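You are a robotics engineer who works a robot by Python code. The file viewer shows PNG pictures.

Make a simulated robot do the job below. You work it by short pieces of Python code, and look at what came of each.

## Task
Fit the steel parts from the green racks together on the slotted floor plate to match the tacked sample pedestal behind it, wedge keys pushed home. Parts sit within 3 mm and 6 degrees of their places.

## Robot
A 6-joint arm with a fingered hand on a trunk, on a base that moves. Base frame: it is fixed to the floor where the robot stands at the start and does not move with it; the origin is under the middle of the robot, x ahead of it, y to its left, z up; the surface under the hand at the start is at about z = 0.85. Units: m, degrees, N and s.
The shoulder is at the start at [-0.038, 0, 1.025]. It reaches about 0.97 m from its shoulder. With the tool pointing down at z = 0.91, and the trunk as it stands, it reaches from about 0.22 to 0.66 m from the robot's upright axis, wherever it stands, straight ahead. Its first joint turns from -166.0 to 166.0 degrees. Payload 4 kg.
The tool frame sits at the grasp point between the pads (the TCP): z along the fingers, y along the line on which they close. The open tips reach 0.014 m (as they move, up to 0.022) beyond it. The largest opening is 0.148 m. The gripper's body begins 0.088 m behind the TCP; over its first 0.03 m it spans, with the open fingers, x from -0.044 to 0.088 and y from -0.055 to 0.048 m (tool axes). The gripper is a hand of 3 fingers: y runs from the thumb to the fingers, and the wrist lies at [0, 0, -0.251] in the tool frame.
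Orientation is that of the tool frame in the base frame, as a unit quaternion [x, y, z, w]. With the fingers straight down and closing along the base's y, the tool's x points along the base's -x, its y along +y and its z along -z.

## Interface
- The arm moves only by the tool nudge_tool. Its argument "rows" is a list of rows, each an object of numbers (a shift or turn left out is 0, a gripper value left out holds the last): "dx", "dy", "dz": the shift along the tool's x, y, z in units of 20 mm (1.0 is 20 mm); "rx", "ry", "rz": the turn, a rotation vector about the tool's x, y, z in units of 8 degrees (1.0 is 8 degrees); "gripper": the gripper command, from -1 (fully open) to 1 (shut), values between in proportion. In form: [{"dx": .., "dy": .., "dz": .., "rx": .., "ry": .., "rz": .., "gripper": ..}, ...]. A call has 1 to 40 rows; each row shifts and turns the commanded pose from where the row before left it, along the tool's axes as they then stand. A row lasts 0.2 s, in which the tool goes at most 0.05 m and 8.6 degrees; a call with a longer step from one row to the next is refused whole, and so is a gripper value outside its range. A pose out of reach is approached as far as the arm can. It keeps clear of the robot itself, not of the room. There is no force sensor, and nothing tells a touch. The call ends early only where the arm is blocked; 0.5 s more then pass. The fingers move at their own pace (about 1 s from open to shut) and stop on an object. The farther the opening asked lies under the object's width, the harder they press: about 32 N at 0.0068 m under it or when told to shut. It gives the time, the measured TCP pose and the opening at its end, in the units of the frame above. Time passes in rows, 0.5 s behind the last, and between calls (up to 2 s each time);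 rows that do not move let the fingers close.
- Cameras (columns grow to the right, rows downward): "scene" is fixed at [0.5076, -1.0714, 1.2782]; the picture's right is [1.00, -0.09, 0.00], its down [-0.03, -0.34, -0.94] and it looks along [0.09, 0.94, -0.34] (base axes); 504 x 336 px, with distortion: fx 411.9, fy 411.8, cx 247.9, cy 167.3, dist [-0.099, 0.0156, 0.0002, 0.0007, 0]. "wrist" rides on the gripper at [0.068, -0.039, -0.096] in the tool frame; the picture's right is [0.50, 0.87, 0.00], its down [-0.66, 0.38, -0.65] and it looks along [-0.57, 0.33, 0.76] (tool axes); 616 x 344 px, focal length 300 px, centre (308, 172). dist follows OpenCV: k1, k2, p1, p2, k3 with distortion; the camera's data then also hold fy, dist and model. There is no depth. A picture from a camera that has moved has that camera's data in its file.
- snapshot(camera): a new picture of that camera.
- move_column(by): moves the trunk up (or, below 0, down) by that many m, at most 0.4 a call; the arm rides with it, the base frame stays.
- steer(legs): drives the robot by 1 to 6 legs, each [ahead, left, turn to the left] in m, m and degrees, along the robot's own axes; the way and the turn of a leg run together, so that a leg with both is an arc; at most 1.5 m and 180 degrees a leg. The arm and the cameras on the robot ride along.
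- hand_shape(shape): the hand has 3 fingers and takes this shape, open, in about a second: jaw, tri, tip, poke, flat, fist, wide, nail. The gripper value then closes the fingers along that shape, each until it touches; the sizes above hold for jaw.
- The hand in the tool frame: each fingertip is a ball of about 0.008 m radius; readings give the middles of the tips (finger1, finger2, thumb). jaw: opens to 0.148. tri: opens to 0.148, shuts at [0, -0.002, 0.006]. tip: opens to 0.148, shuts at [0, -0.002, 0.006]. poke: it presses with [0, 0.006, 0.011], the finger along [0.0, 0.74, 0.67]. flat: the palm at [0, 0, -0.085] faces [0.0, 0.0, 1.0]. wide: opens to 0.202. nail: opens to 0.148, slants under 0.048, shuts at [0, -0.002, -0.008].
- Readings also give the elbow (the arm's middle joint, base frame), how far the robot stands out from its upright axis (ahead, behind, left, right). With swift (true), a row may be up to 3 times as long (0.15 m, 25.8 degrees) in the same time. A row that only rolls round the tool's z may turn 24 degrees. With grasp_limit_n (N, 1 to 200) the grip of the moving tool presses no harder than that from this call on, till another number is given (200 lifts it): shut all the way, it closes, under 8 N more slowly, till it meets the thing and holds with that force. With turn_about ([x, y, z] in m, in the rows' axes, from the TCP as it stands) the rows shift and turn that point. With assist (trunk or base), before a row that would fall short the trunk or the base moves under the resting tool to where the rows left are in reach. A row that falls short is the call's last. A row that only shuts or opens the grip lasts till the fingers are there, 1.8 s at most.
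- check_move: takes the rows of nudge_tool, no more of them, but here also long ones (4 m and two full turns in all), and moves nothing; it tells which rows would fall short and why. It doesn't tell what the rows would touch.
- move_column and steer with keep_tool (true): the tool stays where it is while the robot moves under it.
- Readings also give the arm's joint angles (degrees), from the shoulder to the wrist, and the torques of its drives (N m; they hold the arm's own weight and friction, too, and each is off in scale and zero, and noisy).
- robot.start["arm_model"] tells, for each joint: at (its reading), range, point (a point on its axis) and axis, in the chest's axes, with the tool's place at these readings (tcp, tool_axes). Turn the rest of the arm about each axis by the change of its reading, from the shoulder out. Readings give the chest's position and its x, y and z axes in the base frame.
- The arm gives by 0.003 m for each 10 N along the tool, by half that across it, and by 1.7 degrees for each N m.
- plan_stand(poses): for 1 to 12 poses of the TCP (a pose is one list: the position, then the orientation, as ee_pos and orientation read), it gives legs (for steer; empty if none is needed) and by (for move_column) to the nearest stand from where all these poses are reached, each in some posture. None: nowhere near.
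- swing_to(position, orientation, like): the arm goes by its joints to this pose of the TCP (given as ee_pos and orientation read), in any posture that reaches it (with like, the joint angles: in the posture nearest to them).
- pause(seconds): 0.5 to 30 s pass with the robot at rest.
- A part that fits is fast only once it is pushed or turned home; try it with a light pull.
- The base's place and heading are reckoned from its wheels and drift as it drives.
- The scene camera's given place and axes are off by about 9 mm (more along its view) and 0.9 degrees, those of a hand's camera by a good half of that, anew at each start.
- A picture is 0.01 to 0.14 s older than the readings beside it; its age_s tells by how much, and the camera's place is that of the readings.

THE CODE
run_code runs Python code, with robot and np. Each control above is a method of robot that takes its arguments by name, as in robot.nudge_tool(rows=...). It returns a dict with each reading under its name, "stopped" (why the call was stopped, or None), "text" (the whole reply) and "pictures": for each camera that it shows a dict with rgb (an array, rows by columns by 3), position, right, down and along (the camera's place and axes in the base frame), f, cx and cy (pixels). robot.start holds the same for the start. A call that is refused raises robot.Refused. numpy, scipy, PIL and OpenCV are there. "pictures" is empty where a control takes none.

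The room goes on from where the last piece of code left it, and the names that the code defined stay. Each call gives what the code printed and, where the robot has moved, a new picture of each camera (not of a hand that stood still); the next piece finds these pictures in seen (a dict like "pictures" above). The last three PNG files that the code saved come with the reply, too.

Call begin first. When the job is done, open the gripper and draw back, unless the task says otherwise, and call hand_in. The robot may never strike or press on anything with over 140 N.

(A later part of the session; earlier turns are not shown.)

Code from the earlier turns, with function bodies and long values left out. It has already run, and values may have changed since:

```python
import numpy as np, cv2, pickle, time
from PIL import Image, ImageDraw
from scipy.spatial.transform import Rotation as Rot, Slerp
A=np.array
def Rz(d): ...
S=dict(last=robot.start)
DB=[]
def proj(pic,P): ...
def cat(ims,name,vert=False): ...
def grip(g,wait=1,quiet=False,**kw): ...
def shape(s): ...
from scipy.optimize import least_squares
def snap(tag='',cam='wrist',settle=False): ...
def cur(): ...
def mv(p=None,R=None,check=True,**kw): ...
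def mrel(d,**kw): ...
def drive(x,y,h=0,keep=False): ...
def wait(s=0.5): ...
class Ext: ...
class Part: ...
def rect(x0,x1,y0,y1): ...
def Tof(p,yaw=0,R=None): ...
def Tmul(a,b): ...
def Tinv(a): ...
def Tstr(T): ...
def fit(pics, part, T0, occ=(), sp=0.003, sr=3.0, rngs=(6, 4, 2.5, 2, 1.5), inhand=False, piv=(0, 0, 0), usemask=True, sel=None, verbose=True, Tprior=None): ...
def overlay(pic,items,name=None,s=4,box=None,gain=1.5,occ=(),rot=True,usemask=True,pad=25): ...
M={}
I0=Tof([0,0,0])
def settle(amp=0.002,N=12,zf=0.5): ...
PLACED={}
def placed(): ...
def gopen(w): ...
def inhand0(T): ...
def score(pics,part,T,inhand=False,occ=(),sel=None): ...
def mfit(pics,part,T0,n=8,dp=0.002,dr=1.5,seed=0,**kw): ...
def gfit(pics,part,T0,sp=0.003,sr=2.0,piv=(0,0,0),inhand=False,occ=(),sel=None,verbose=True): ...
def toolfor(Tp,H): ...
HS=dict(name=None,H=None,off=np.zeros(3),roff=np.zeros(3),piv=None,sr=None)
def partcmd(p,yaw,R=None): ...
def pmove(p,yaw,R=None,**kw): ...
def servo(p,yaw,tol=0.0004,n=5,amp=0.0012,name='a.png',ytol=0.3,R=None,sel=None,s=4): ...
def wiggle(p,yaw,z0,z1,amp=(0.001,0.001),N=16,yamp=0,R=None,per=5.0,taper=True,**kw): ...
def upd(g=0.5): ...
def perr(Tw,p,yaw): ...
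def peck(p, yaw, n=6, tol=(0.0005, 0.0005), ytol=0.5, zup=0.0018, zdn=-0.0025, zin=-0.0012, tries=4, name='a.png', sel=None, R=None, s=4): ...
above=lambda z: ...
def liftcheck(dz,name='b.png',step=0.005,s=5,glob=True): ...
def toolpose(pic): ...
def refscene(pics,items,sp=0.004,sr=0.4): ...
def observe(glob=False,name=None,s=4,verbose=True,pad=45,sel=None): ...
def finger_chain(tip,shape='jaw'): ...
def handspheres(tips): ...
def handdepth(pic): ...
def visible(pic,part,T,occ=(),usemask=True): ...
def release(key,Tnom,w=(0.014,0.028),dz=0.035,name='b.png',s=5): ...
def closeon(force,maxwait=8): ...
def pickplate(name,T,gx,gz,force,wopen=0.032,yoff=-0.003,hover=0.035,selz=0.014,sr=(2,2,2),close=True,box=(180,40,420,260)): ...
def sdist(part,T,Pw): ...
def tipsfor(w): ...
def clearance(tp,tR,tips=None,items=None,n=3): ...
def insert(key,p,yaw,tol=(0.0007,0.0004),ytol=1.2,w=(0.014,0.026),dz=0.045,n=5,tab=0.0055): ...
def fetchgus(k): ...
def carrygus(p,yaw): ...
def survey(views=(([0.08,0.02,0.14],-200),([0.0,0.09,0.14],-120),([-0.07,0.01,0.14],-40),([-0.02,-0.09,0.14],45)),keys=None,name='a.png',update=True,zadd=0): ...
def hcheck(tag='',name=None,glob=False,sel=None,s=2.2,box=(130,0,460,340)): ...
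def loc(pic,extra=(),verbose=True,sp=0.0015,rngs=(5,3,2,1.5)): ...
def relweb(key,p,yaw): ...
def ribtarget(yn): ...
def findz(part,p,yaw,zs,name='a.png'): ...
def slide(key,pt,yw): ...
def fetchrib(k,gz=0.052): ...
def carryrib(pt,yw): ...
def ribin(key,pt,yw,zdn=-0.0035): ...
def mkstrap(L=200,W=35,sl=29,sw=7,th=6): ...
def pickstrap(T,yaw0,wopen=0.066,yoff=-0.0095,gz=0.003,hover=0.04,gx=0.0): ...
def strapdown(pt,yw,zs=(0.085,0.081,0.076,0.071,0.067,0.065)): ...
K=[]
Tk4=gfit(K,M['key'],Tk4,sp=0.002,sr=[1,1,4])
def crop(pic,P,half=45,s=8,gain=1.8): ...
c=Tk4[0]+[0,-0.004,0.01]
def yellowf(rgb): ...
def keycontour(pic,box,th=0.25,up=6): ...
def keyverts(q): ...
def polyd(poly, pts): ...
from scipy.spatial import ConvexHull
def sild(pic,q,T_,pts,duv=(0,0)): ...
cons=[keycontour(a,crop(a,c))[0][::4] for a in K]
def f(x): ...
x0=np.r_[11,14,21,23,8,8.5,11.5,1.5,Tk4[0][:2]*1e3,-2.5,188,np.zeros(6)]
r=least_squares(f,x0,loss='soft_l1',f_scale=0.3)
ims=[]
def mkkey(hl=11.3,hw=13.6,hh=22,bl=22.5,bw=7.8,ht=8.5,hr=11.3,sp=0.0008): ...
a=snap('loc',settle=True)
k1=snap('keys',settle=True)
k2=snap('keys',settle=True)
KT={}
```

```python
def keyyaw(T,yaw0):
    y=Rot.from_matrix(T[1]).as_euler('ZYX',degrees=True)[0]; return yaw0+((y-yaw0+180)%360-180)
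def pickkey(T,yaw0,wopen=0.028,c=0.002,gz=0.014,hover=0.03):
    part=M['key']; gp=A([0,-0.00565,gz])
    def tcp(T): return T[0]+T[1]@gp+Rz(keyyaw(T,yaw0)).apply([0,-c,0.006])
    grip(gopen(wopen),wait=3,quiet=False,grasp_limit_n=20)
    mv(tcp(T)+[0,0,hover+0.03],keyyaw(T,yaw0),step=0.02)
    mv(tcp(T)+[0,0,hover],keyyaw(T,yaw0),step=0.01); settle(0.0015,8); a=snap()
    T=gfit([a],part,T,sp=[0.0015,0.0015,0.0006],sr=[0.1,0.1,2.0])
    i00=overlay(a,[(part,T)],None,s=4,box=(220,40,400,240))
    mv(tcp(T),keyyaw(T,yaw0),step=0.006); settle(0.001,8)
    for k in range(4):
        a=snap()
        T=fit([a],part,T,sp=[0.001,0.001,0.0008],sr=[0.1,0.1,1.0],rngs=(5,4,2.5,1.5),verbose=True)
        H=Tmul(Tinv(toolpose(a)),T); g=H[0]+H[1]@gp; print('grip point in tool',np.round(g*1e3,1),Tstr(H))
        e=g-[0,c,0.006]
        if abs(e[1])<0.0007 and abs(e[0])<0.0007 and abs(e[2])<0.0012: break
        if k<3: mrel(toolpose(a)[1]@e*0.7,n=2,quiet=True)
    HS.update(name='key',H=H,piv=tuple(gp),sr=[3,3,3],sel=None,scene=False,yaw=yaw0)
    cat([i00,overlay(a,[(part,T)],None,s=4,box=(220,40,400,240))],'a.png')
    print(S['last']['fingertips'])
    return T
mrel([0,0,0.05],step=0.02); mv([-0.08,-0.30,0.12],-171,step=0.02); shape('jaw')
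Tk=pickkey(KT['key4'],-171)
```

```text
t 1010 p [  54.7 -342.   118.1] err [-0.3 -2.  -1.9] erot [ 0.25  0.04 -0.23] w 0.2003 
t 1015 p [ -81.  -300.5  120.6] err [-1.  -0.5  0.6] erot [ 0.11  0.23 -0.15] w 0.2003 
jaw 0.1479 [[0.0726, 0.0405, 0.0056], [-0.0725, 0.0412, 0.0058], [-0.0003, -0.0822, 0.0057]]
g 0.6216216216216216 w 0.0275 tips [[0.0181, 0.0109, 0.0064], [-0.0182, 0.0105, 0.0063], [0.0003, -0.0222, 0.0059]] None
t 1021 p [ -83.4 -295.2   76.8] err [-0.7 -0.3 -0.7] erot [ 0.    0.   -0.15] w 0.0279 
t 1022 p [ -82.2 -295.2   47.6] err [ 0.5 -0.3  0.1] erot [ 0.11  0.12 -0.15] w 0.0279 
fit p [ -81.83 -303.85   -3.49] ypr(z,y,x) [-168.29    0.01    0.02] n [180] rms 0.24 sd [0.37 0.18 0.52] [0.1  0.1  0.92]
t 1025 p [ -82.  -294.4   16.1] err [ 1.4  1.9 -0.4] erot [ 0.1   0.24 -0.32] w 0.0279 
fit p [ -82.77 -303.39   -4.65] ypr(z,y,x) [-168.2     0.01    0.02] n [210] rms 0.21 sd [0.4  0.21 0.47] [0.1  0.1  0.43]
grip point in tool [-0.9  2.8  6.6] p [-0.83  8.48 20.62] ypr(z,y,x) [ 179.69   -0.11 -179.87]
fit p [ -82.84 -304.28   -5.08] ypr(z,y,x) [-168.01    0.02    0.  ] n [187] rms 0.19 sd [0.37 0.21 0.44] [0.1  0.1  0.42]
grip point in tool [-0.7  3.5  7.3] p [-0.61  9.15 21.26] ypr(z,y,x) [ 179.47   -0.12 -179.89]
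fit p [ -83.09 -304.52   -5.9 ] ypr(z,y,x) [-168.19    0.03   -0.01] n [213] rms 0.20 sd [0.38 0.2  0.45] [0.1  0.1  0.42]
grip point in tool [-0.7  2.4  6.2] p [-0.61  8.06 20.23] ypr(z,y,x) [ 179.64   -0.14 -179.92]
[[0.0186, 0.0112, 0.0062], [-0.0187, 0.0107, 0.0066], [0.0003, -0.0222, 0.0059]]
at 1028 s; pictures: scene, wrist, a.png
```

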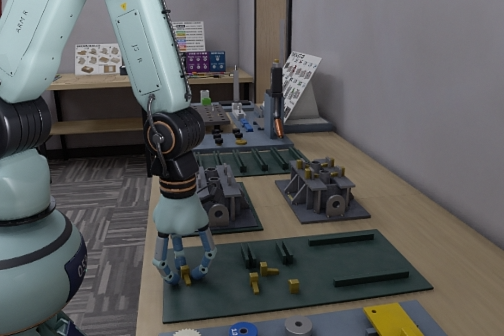

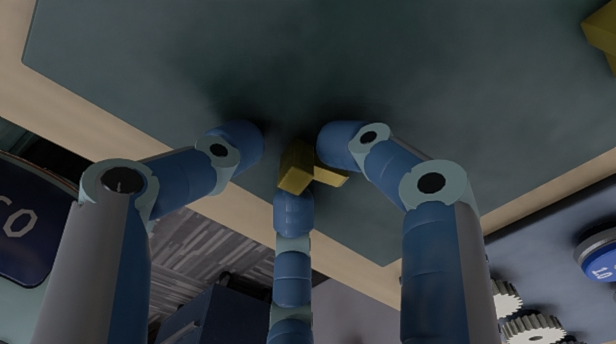

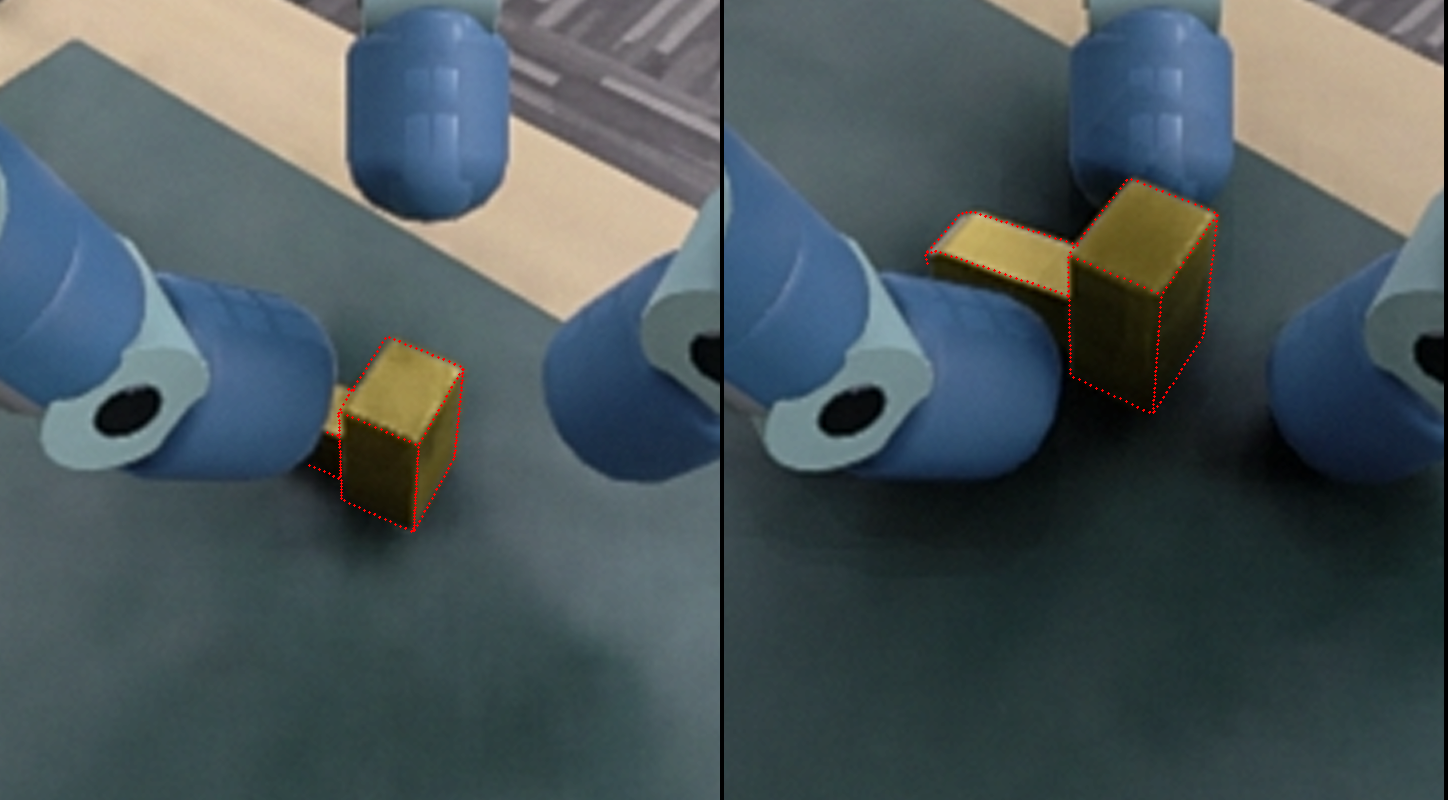

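```python
last4=[p for p in DB[-4:]]
sets=[(a,Tof([-0.0805,-0.3024,-0.0027],190)) for a in K]+[(a,KT[k]) for a in (k1,k2) for k in ('key1','key2','key3')]+[(a,Tof([-0.081,-0.3028,-0.0027],191.5)) for a in last4]
def flat(T,z=-0.0027): return Tof([T[0][0],T[0][1],z],keyyaw(T,0))
def evalm(q,sets,ret=False):
    part=mkkey(*q); s=0; out=[]
    for a,T0 in sets:
        T_=fit([a],part,flat(T0),sp=[0.002,0.002,0.00005],sr=[0.05,0.05,3],rngs=(4,2,1.5) if ret else (1.5,),verbose=False); out.append((a,T_)); s+=score([a],part,T_)
    return (s,out) if ret else s
q=A([11.3,13.6,22,22.5,7.8,8.5,11.3]); s0,sets=evalm(q,sets,True); s0=evalm(q,sets); print(s0)
import time; t0=time.time()
for stp in (0.6,0.3,0.15):
    for rep in range(2):
        for i in range(7):
            for sg in (-1,1):
                q2=q.copy(); q2[i]+=sg*stp; s=evalm(q2,sets)
                if s>s0: q,s0=q2,s; break
        _,sets=evalm(q,sets,True); s0=evalm(q,sets)
        print(stp,q,s0,time.time()-t0)
        if time.time()-t0>200: break
for a,T0 in sets: print(round(fit([a],mkkey(*q),T0,sp=[0.003,0.003,0.003],sr=[0.05,0.05,3],rngs=(2,1.5,1.5),verbose=False)[0][2]*1e3,1),end=' ')
```

```text
1301.544208711309
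0.6 [10.7 13.6 22.  21.9  7.8  7.9 10.7] 1614.7266381923969 17.017741203308105
0.6 [10.7 13.  22.  22.5  7.8  7.3 10.7] 1655.3691528179795 35.50623846054077
0.3 [10.7 13.3 21.7 22.5  7.8  7.3 10.4] 1697.662319073604 51.04855465888977
0.3 [10.7 13.3 21.7 22.5  7.8  7.3 10.4] 1697.8478214851148 67.54178547859192
0.15 [10.7  13.3  21.7  22.35  7.95  7.45 10.25] 1707.8389259620767 81.39978170394897
0.15 [10.85 13.3  21.55 22.35  7.8   7.45 10.25] 1716.1992030678837 95.26925826072693
-2.0 -4.3 -4.0 -2.9 -1.9 -6.3 -2.8 -1.8 -2.7 -3.2 -3.0 -2.6 -3.6
at 1028 s; pictures: none, as the robot has not moved
```

```python
KQ=A([10.85,13.3,21.55,22.35,7.8,7.45,10.25]); M['key']=mkkey(*KQ); GP=A([0,-0.0054,0.014])
def centerkey(T,c=0.002,zmat=-0.0027):
    part=M['key']
    for k in range(5):
        a=snap()
        T=fit([a],part,flat(T,zmat),sp=[0.0015,0.0015,0.0004],sr=[0.1,0.1,1.0],rngs=(6,4,2.5,1.5),verbose=True)
        H=Tmul(Tinv(toolpose(a)),T); g=H[0]+H[1]@GP; print('grip point in tool',np.round(g*1e3,1),Tstr(H))
        e=g-[0,c,0.006]
        if abs(e[1])<0.0008 and abs(e[0])<0.0008 and abs(e[2])<0.0012: break
        if k<4: mrel(toolpose(a)[1]@e*0.7,n=2,quiet=True)
    HS.update(name='key',H=H,piv=tuple(GP),sr=[3,3,3],sel=None,scene=False)
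    return T,overlay(a,[(part,T)],None,s=4,box=(220,60,380,240))
Tk,i0=centerkey(sets[-1][1])
grip(gopen(0.019),wait=1,grasp_limit_n=4); closeon(4)
i1=hcheck('4N',glob=True,s=4,box=(220,60,380,240))
cat([i0,i1],'a.png')
```

```text
fit p [ -81.57 -303.04   -2.98] ypr(z,y,x) [-169.84    0.01    0.  ] n [214] rms 0.16 sd [0.27 0.16 0.31] [0.09 0.1  0.39]
grip point in tool [1.3 1.5 3.3] p [ 1.18  6.91 17.31] ypr(z,y,x) [-178.71   -0.12 -179.92]
fit p [ -82.61 -303.97   -2.42] ypr(z,y,x) [-169.64    0.01    0.01] n [213] rms 0.16 sd [0.27 0.16 0.31] [0.09 0.1  0.39]
grip point in tool [0.2 1.6 5.7] p [ 0.08  7.02 19.68] ypr(z,y,x) [-178.85   -0.13 -179.91]
g 0.7432432432432432 w 0.0177 tips [[0.0149, 0.0083, 0.0061], [-0.0137, 0.0082, 0.0055], [-0.0002, -0.0166, 0.0053]] None
closed w 0.0109 [[0.0116, 0.0068, 0.0063], [-0.0123, 0.007, 0.0055], [0.0001, -0.0132, 0.006]]
4N H p [-1.44  3.84 19.15] ypr(z,y,x) [-177.13   -1.49  179.6 ] w 0.0109 [[0.0116, 0.0068, 0.0063], [-0.0123, 0.007, 0.0055], [0.0001, -0.0132, 0.006]] -13.49
at 1032 s; pictures: scene, wrist, a.png
```

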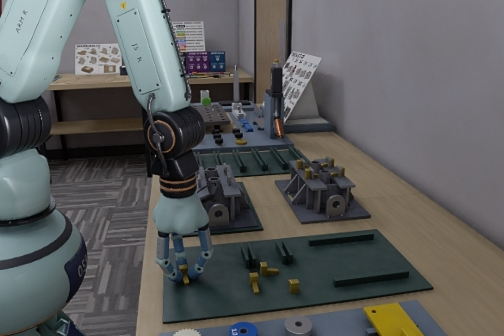

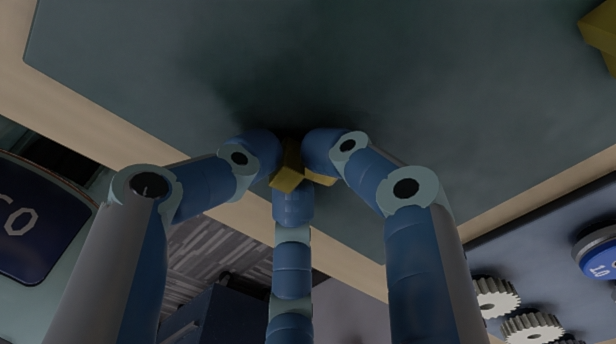

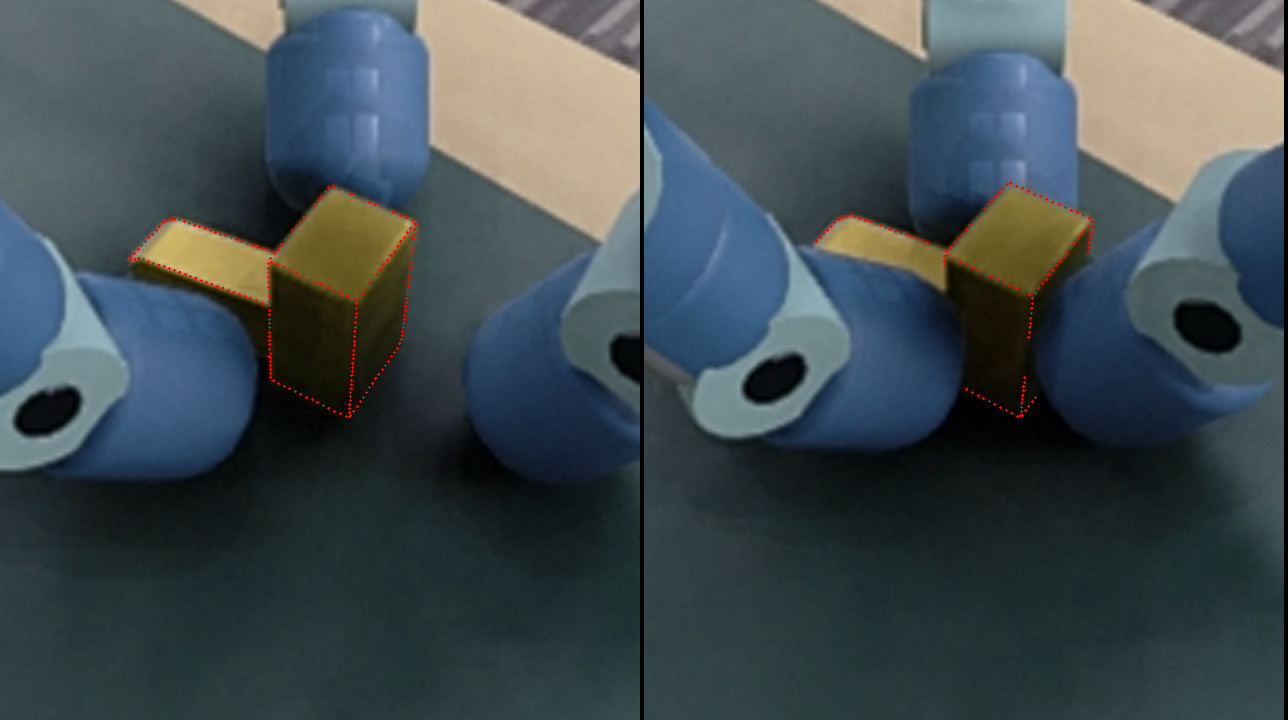

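```python
closeon(6); i0=hcheck('6N',s=4,box=(220,60,380,240))
mrel([0,0,0.01],step=0.004); i1=hcheck('10mm',s=4,box=(220,60,380,240))
mrel([0,0,0.05],step=0.012); i2=hcheck('60mm',s=4,box=(220,60,380,240))
cat([i0,i2],'a.png')
a=DB[-1]; sc=snap('','scene'); sc['mate']=a
overlay(sc,[(M['key'],Tmul(toolpose(a),HS['H']))],'b.png',s=12,pad=18)
```

```text
closed w 0.0115 [[0.0126, 0.0066, 0.0056], [-0.0126, 0.0069, 0.0046], [0.0001, -0.0132, 0.006]]
6N H p [-1.43  3.9  19.17] ypr(z,y,x) [-178.66   -1.62 -179.41] w 0.0115 [[0.0126, 0.0066, 0.0056], [-0.0126, 0.0069, 0.0046], [0.0001, -0.0132, 0.006]] -13.83
t 1035 p [ -83.8 -298.1   27.9] err [-0.5 -0.5  0.8] erot [ 0.1   0.24 -0.43] w 0.0115 
10mm H p [-1.65  3.95 19.04] ypr(z,y,x) [-176.87   -1.04 -179.59] w 0.0115 [[0.011, 0.0061, 0.006], [-0.011, 0.0072, 0.006], [-0.0001, -0.0134, 0.0063]] -13.63
t 1036 p [ -82.6 -297.7   75.2] err [ 0.8 -0.1 -1.9] erot [ 0.1   0.24 -0.43] w 0.0114 
60mm H p [-1.58  3.71 19.31] ypr(z,y,x) [-177.49   -1.87 -179.86] w 0.0114 [[0.012, 0.0065, 0.0064], [-0.011, 0.0072, 0.006], [-0.0005, -0.0141, 0.0058]] -11.62
at 1036 s; pictures: scene, wrist, a.png, b.png
```

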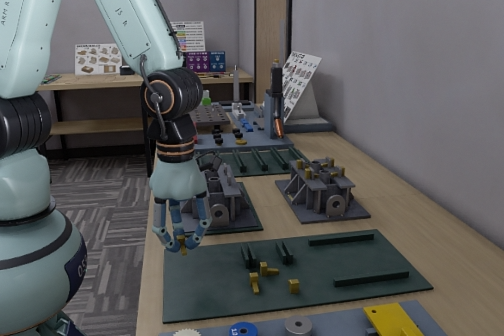

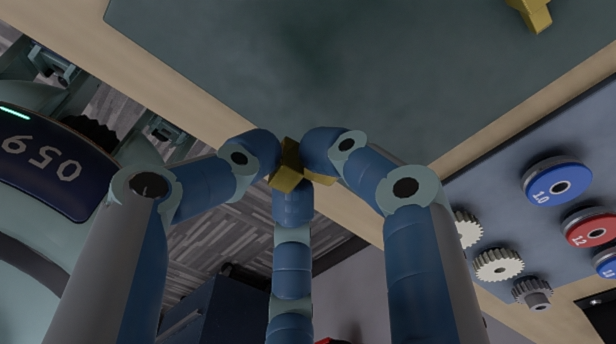

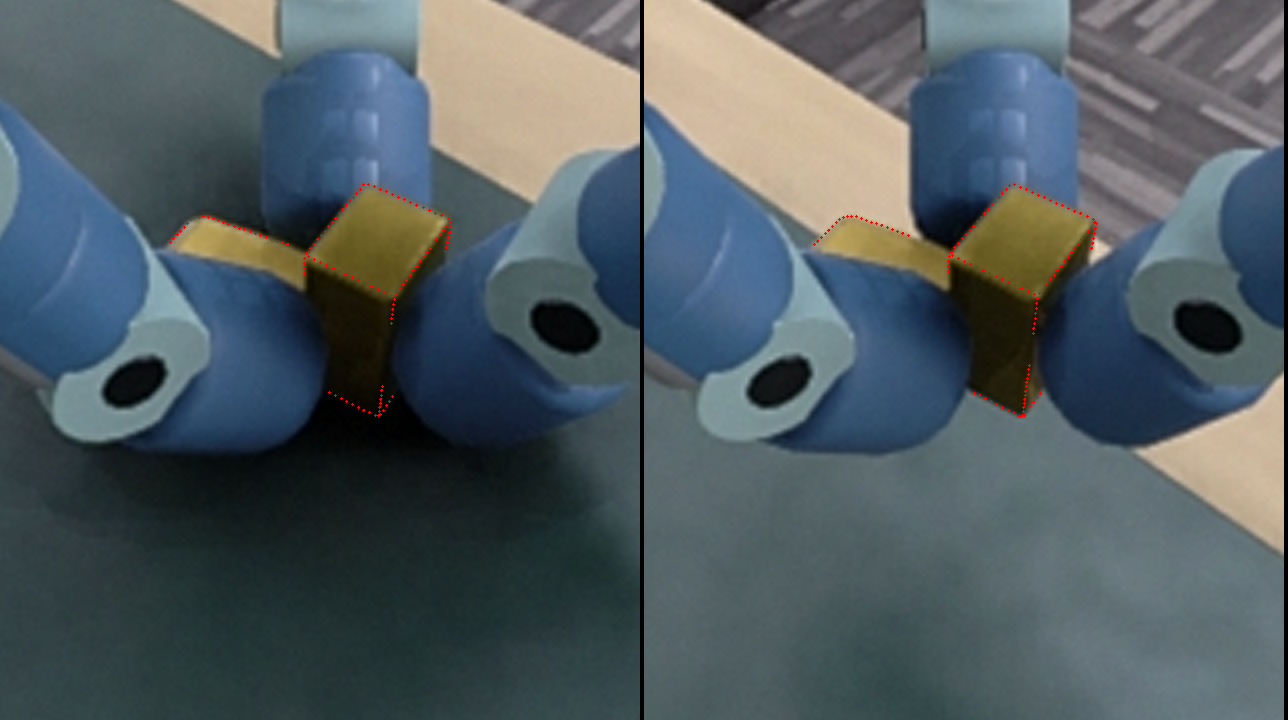

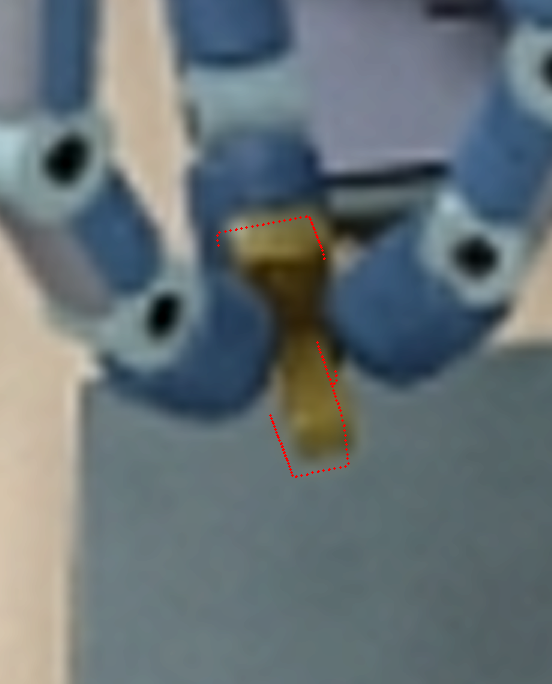

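```python
ray=HS['H'][0]+HS['H'][1]@A([0,0,0.012])-A([0.0794,-0.0374,-0.0981]); ray/=np.linalg.norm(ray); print(ray)
HS['H']=(HS['H'][0]-ray*0.0015,HS['H'][1]); print(Tstr(HS['H']))
mrel([0,0,0.07],step=0.02); mv([0.07,-0.1,0.15],-90,step=0.02); mv([0.08,0.035,0.15],0,step=0.02); mv(None,90)
hcheck('carried'); print(S['last']['joint angles'])
def kplace(web,side,d,z=0.0672):
    # d: distance of head's front face from tab's outer face
    Tw=PLACED[web]; sx=1 if web=='web1' else -1
    return A([Tw[0][0]+sx*(0.003+d),Tw[0][1]+side*0.035,z]),sx*90.0
kp,ky=kplace('web1',+1,0.027,0.080)
pmove(kp+[0,0,0.02],ky,step=0.012); pmove(kp,ky,step=0.006); settle(0.001,8)
Tw=observe(False,'a.png',s=5,pad=45); upd(1.0)
```

```text
[-0.5839  0.2947  0.7565]
p [-0.7   3.27 18.17] ypr(z,y,x) [-177.49   -1.87 -179.86]
t 1037 p [ -84.1 -295.8  146.8] err [-0.8  1.8 -0.3] erot [ 0.1   0.24 -0.32] w 0.0114 
t 1040 p [ 69.7 -99.7 149.2] err [-0.3  0.3 -0.8] erot [0.25 0.23 0.19] w 0.0119 
t 1043 p [ 81.7  34.9 148.9] err [ 1.7 -0.1 -1.1] erot [ 0.23 -0.01  0.  ] w 0.0118 
t 1046 p [ 81.2  36.7 148.2] err [ 1.2  1.7 -1.8] erot [-0.08 -0.08  0.03] w 0.0121 
carried H p [-1.85  3.85 18.57] ypr(z,y,x) [-172.74   -0.27  177.58] w 0.0121 [[0.0121, 0.0062, 0.0065], [-0.0134, 0.0066, 0.0051], [0.0002, -0.013, 0.0051]] -18.06
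[-23.7, 20.8, 0.0, 99.5, -3.9, 52.5, -154.0]
t 1047 p [ 73.5  32.9 114.9] err [ 3.2  0.8 -1.2] erot [ 0.13  0.11 -0.12] w 0.0124 
t 1048 p [73.5 33.5 94.7] err [ 3.3  1.4 -1.4] erot [ 0.13  0.11 -0.12] w 0.0119 
loc: true-cmd [ 1.75  2.02 -0.75] [0.04 0.03 0.06]
  part p [66.95 35.15 76.83] ypr(z,y,x) [88.72  1.37 -0.28] | slip [-0.5  0.2 -0.1] [-0.2  1.4 -1. ] tq -18.06 -5.83
at 1050 s; pictures: scene, wrist, a.png
```

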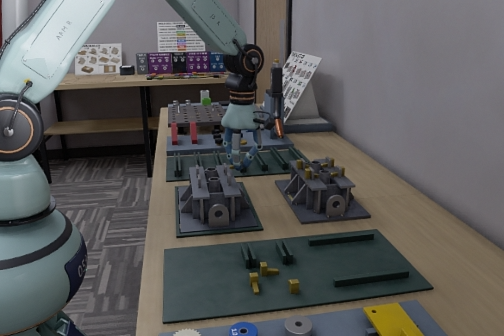

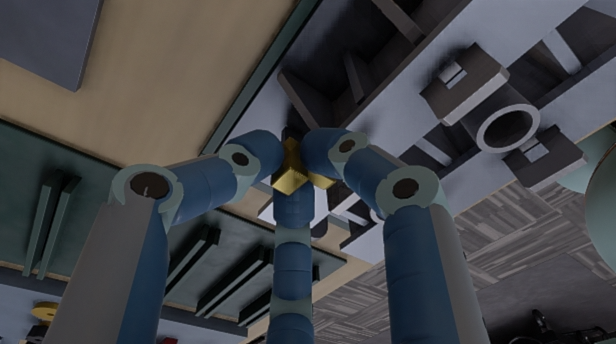

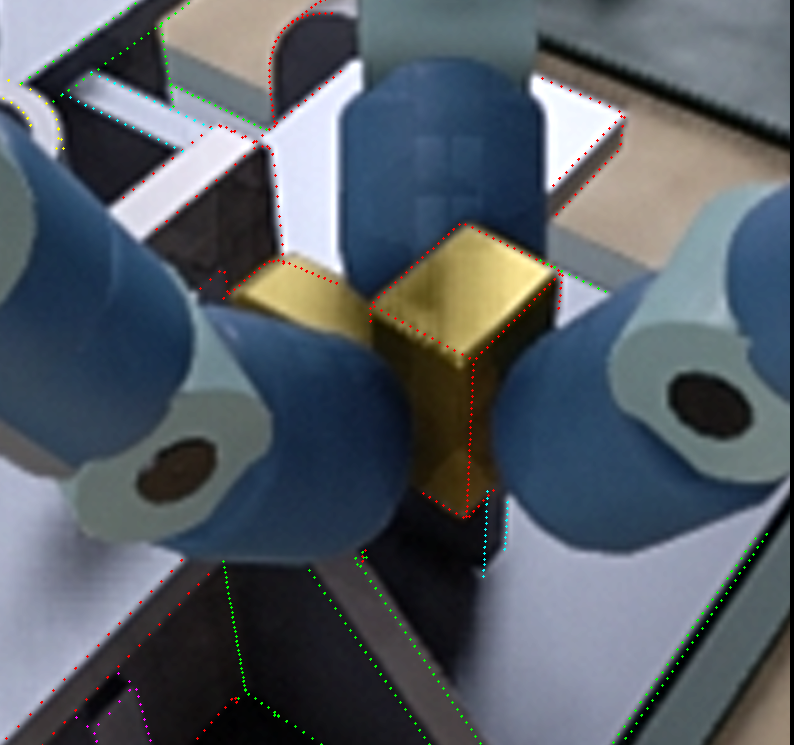

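```python
HS['scene']=True
for i in range(3):
    Tw=observe(True,'a.png',s=6,pad=35); print(Tstr(HS['H']),S['last']['fingertips'])
    wait(0.6)
```

```text
loc: true-cmd [ 1.75  2.02 -0.75] [0.04 0.03 0.05]
  part p [67.74 34.94 77.81] ypr(z,y,x) [84.78  0.49 -0.31] | slip [-0.2 -0.8  1. ] [ 0.  -0.9 -3.9] tq -18.06 -5.83
p [-1.11  3.41 17.64] ypr(z,y,x) [-167.81   -0.59  177.35] [[0.0118, 0.0071, 0.006], [-0.0118, 0.0075, 0.0058], [0.0002, -0.0125, 0.0056]]
loc: true-cmd [ 1.73  2.02 -0.74] [0.04 0.03 0.06]
  part p [67.83 34.86 77.96] ypr(z,y,x) [84.8   0.32 -0.35] | slip [-0.1 -0.1  0.1] [-0.  -0.2  0. ] tq -18.35 -5.53
p [-1.02  3.32 17.5 ] ypr(z,y,x) [-167.83   -0.43  177.31] [[0.0118, 0.0071, 0.006], [-0.0118, 0.0075, 0.0058], [0.0002, -0.0125, 0.0056]]
loc: true-cmd [ 1.75  2.01 -0.74] [0.04 0.04 0.05]
  part p [67.93 34.8  78.07] ypr(z,y,x) [84.72  0.18 -0.41] | slip [-0.1 -0.1  0.1] [-0.1 -0.1 -0.1] tq -18.3 -5.33
p [-0.95  3.26 17.39] ypr(z,y,x) [-167.77   -0.29  177.25] [[0.0118, 0.0071, 0.006], [-0.0118, 0.0075, 0.0058], [0.0002, -0.0125, 0.0056]]
at 1052 s; pictures: scene, wrist, a.png
```

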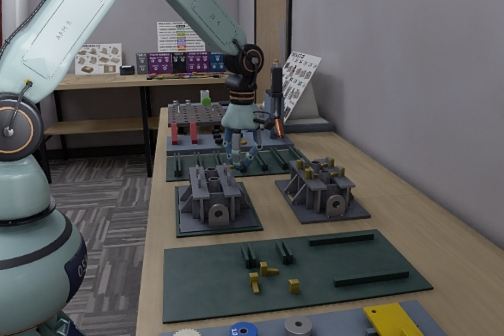

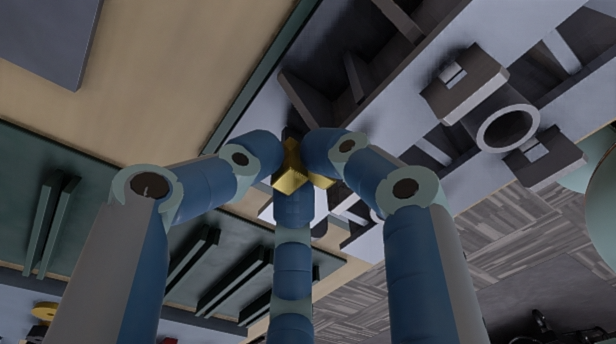

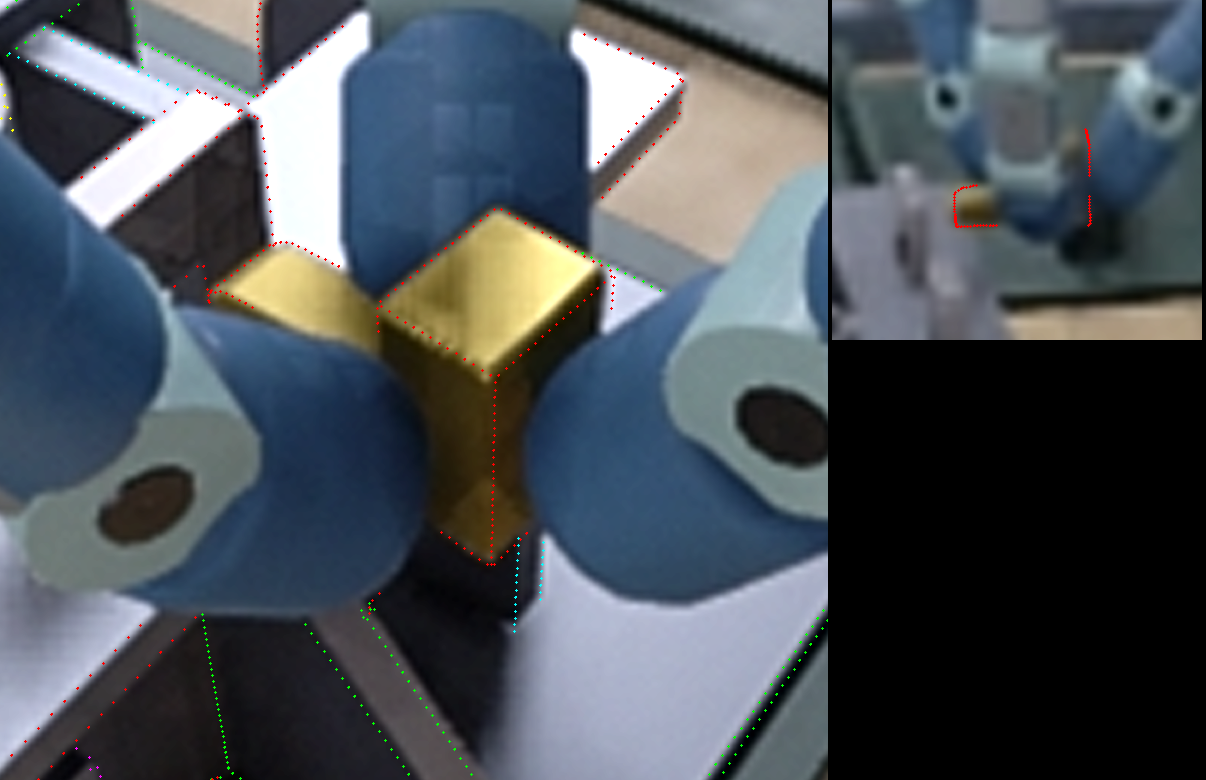

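```python
upd(0.7)
def kobs(target,ky,name='a.png',glob=False,verbose=True):
    Tw=observe(glob,name,s=6,pad=35,verbose=False); e,er=perr(Tw,target,ky)
    tip=Rz(-ky).apply(Tw[0]+Tw[1]@A([0,0.0223,0])-target)-[0,0.0223,0]
    if verbose: print(' key err(side,fwd,up)',np.round(e*1e3,2),'tip',np.round(tip*1e3,2),'rot',np.round(er,1),'H',Tstr(HS['H']))
    return e,er,tip
kp,ky=kplace('web1',+1,0.026,0.071)
pmove(kp,ky,step=0.003,astep=3); kobs(kp,ky); upd(0.6)
kp,ky=kplace('web1',+1,0.025,0.0678)
pmove(kp,ky,n=3); kobs(kp,ky); upd(0.5); print(S['last']['joint angles'])
```

```text
t 1053 p [68.5 33.9 87.8] err [ 2.2  0.9 -1.2] erot [ 0.03  0.03 -0.08] w 0.0112 
 key err(side,fwd,up) [-0.68  0.08  0.4 ] tip [-0.56  0.08  0.38] rot [-0.   0.3 -0.3] H p [-1.01  3.32 17.53] ypr(z,y,x) [-167.62   -0.52  177.18]
t 1054 p [67.  34.4 83.8] err [ 1.5  1.1 -1.8] erot [-0.01  0.07  0.09] w 0.0112 
 key err(side,fwd,up) [-0.48  0.01 -1.4 ] tip [-0.6   0.   -1.54] rot [-0.4 -0.1  0.3] H p [-1.1   3.28 17.71] ypr(z,y,x) [-167.59   -0.51  176.89]
[-23.1, 26.3, 0.0, 103.1, -2.1, 46.0, -167.9]
at 1054 s; pictures: scene, wrist, a.png
```

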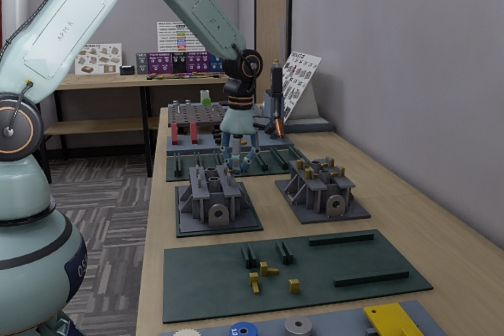

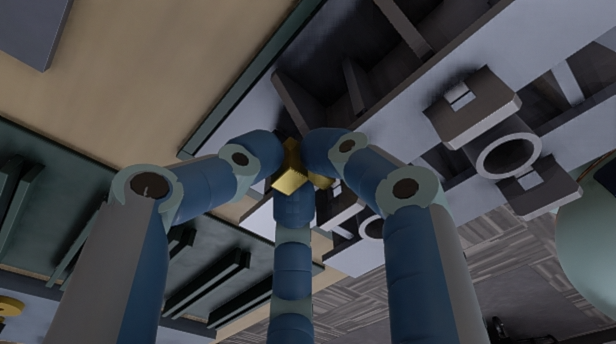

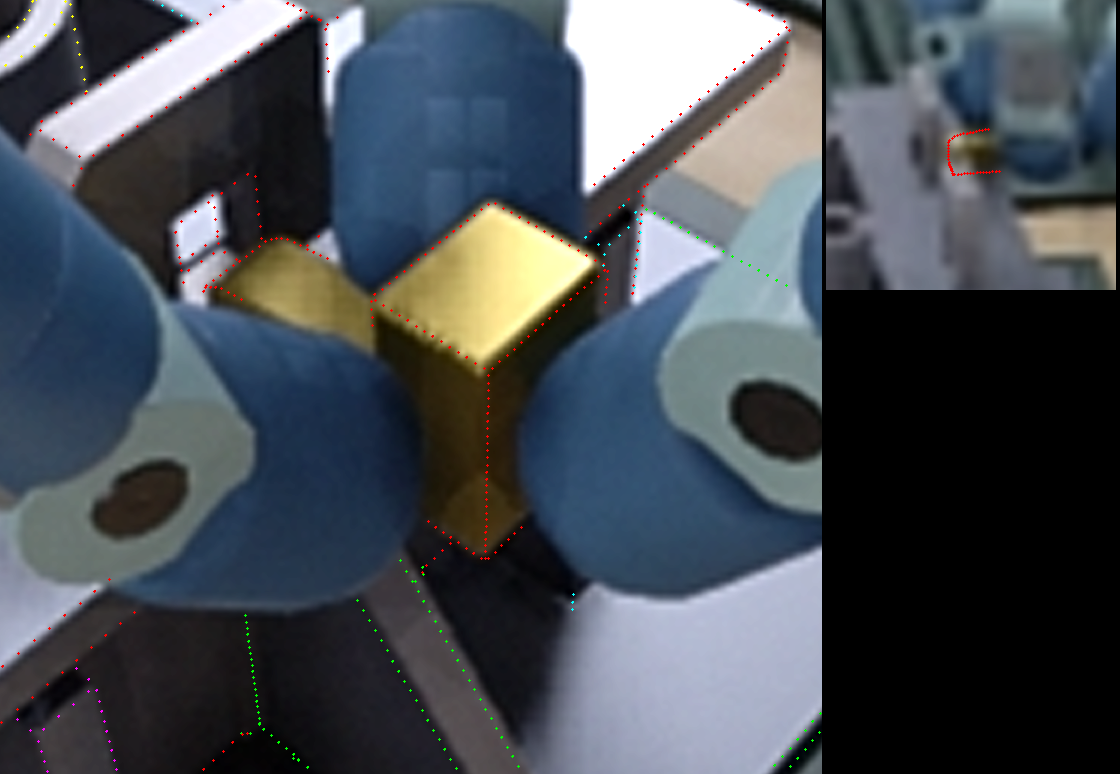

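```python
def kalign(kp,ky,tol=0.00035,tries=5,ztol=0.0009):
    for j in range(tries):
        pmove(kp,ky,n=2,quiet=True,check=False); e,er,tip=kobs(kp,ky,None)
        if abs(tip[0])<tol and abs(er[2])<1.5 and abs(tip[2])<ztol: return True
        upd(0.5)
    return False
kp,ky=kplace('web1',+1,0.024,0.0675)
print(kalign(kp,ky))
mrel(Rz(ky).apply([0,0.004,0]),n=4,quiet=True,check=False)
kp2,_=kplace('web1',+1,0.020,0.0675); kobs(kp2,ky); print(S['last']['joint torques'],S['last']['fingertips'])
```

```text
key err(side,fwd,up) [ 0.28  0.   -0.41] tip [ 0.28  0.   -0.71] rot [-0.8  0.3 -0. ] H p [-1.13  3.13 17.81] ypr(z,y,x) [-167.37   -0.75  176.46]
True
 key err(side,fwd,up) [-0.24 -0.45 -0.06] tip [-0.25 -0.45 -0.22] rot [-0.4  0.1  0. ] H p [-1.2   3.3  17.86] ypr(z,y,x) [-167.39   -0.55  176.78]
[-1.66, -18.68, -1.37, -5.19, 0.12, 0.06, 0.12] [[0.0118, 0.0071, 0.006], [-0.0118, 0.0075, 0.0058], [0.0002, -0.0125, 0.0056]]
at 1056 s; pictures: scene, wrist, a.png
```

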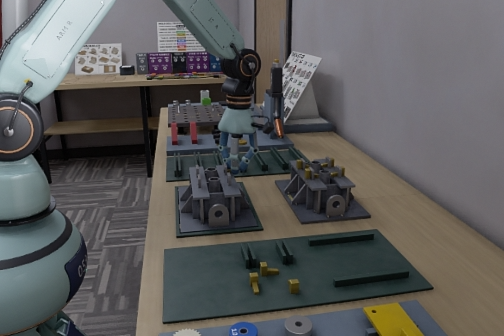

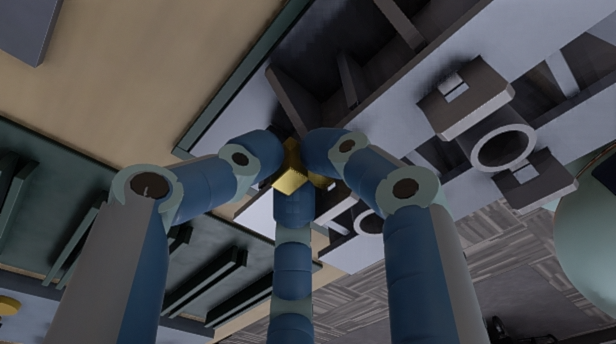

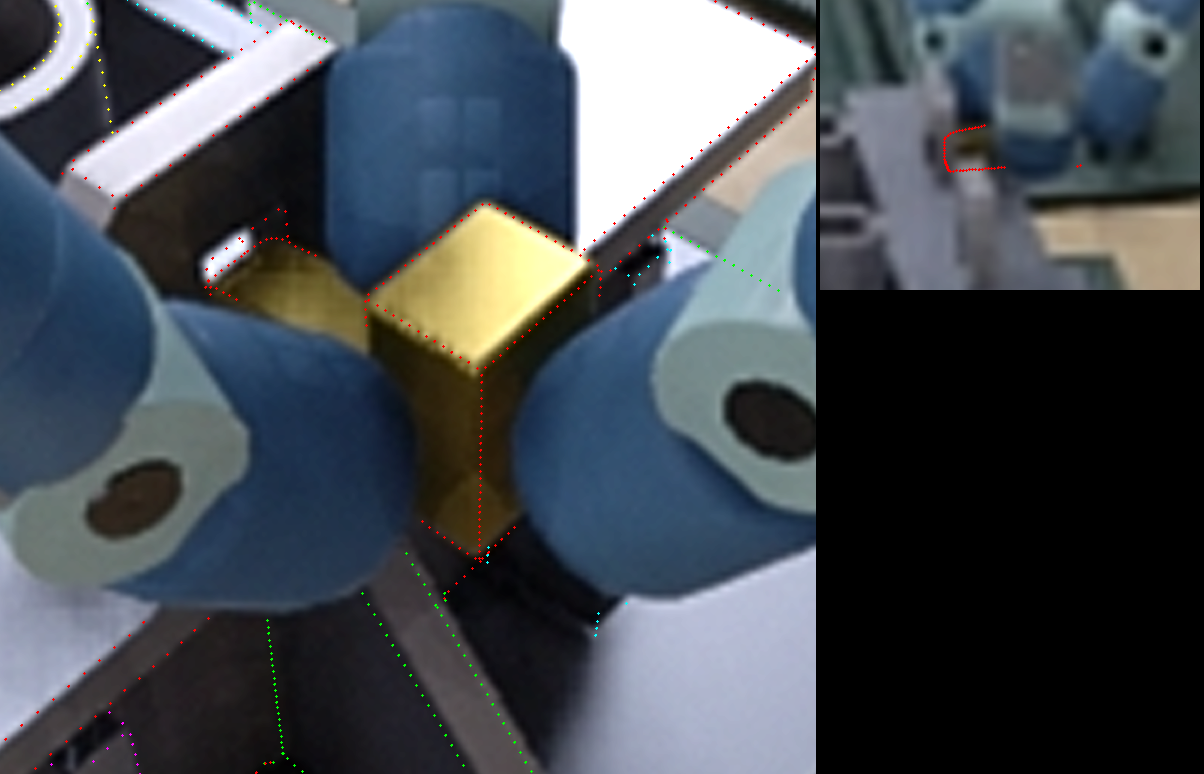

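```python
for d in (0.017,0.0145,0.013):
    kp,_=kplace('web1',+1,d,0.067)
    upd(0.3); pmove(kp,ky,n=3,quiet=True,check=False); e,er,tip=kobs(kp,ky)
    tp=toolpose(HS['pic']); print(d,clearance(tp[0],Rot.from_matrix(tp[1])),S['last']['joint torques'][:4])
    if e[1]<-0.002: break
```

```text
key err(side,fwd,up) [ 0.17  0.49 -0.23] tip [0.52 0.47 0.59] rot [ 2.1  0.3 -0.9] H p [-1.49  3.37 17.82] ypr(z,y,x) [-166.54   -0.79  178.43]
0.017 [(-2.7, 'web1', 'f1.0.5'), (3.2, 'strap1', 'f1.0.0'), (17.7, 'rib3', 'f0.0.1')] [-2.01, -17.73, -1.51, -4.57]
 key err(side,fwd,up) [0.26 0.04 0.4 ] tip [0.49 0.03 1.07] rot [ 1.7 -0.2 -0.6] H p [-1.82  3.34 17.72] ypr(z,y,x) [-166.03   -0.6  -179.97]
0.0145 [(-4.6, 'web1', 'f1.0.5'), (3.9, 'strap1', 'f0.0.0'), (18.2, 'rib3', 'f0.0.2')] [-1.24, -16.95, -1.43, -3.69]
 key err(side,fwd,up) [ 0.66 -0.5   0.23] tip [ 0.79 -0.5   0.6 ] rot [ 0.9  0.1 -0.3] H p [-1.71  3.14 17.71] ypr(z,y,x) [-166.04   -0.76 -179.11]
0.013 [(-5.5, 'web1', 'f1.0.4'), (3.8, 'strap1', 'f0.0.0'), (18.3, 'rib3', 'f0.0.2')] [-2.01, -16.65, -1.28, -2.59]
at 1060 s; pictures: scene, wrist, a.png
```

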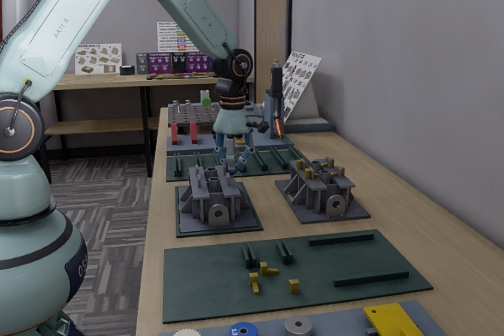

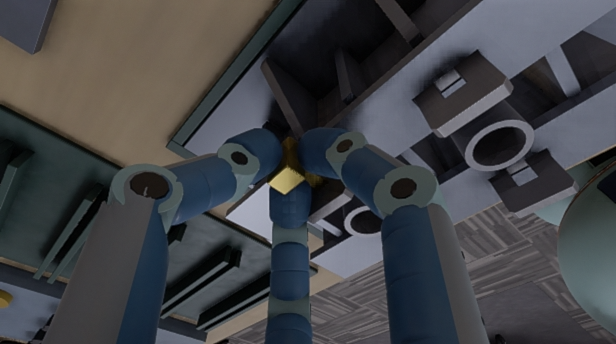

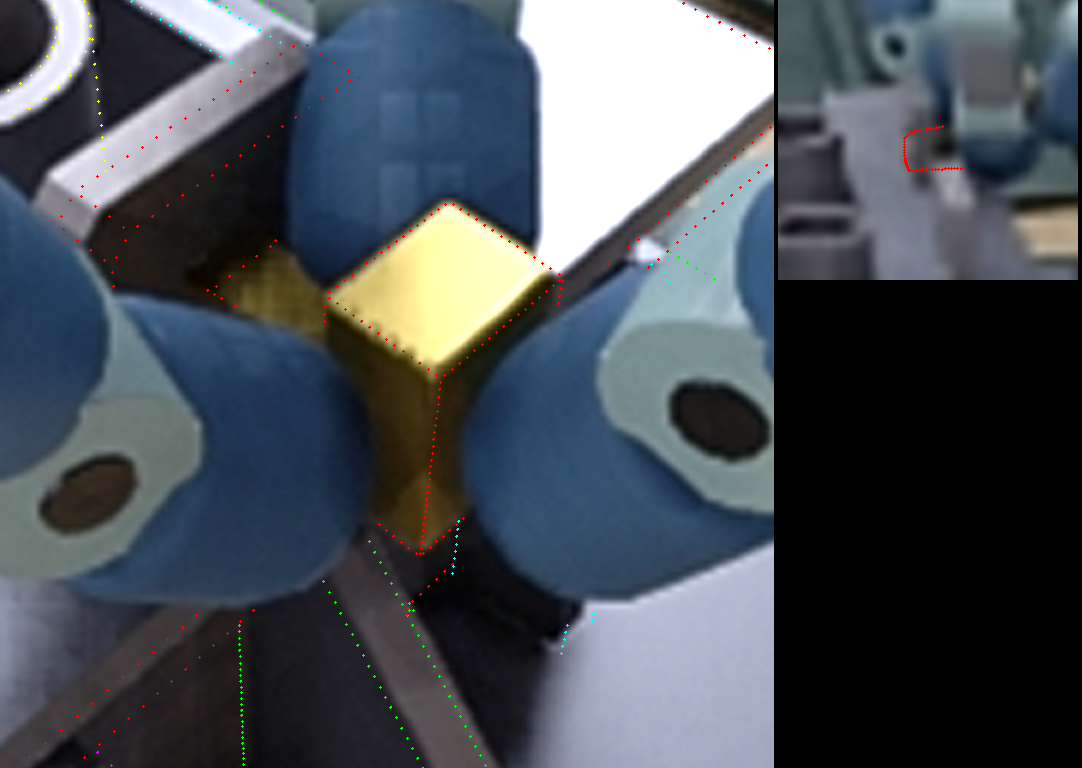

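```python
mrel(Rz(ky).apply([0,-0.0045,0]),n=3,quiet=True,check=False)
kp,_=kplace('web1',+1,0.017,0.067); kobs(kp,ky)
a=HS['pic']; print(S['last']['joint torques'])
overlay(a,[(M['plate'],I0)]+placed(),'b.png',s=2.6,box=(0,0,616,344))
```

```text
key err(side,fwd,up) [ 0.74 -0.38  0.27] tip [ 0.3  -0.38  0.4 ] rot [0.3 0.  1.1] H p [-1.55  3.63 17.65] ypr(z,y,x) [-167.45   -0.47  179.92]
[-1.33, -16.66, -1.45, -4.66, -0.1, 0.54, -0.01]
at 1061 s; pictures: scene, wrist, a.png, b.png
```

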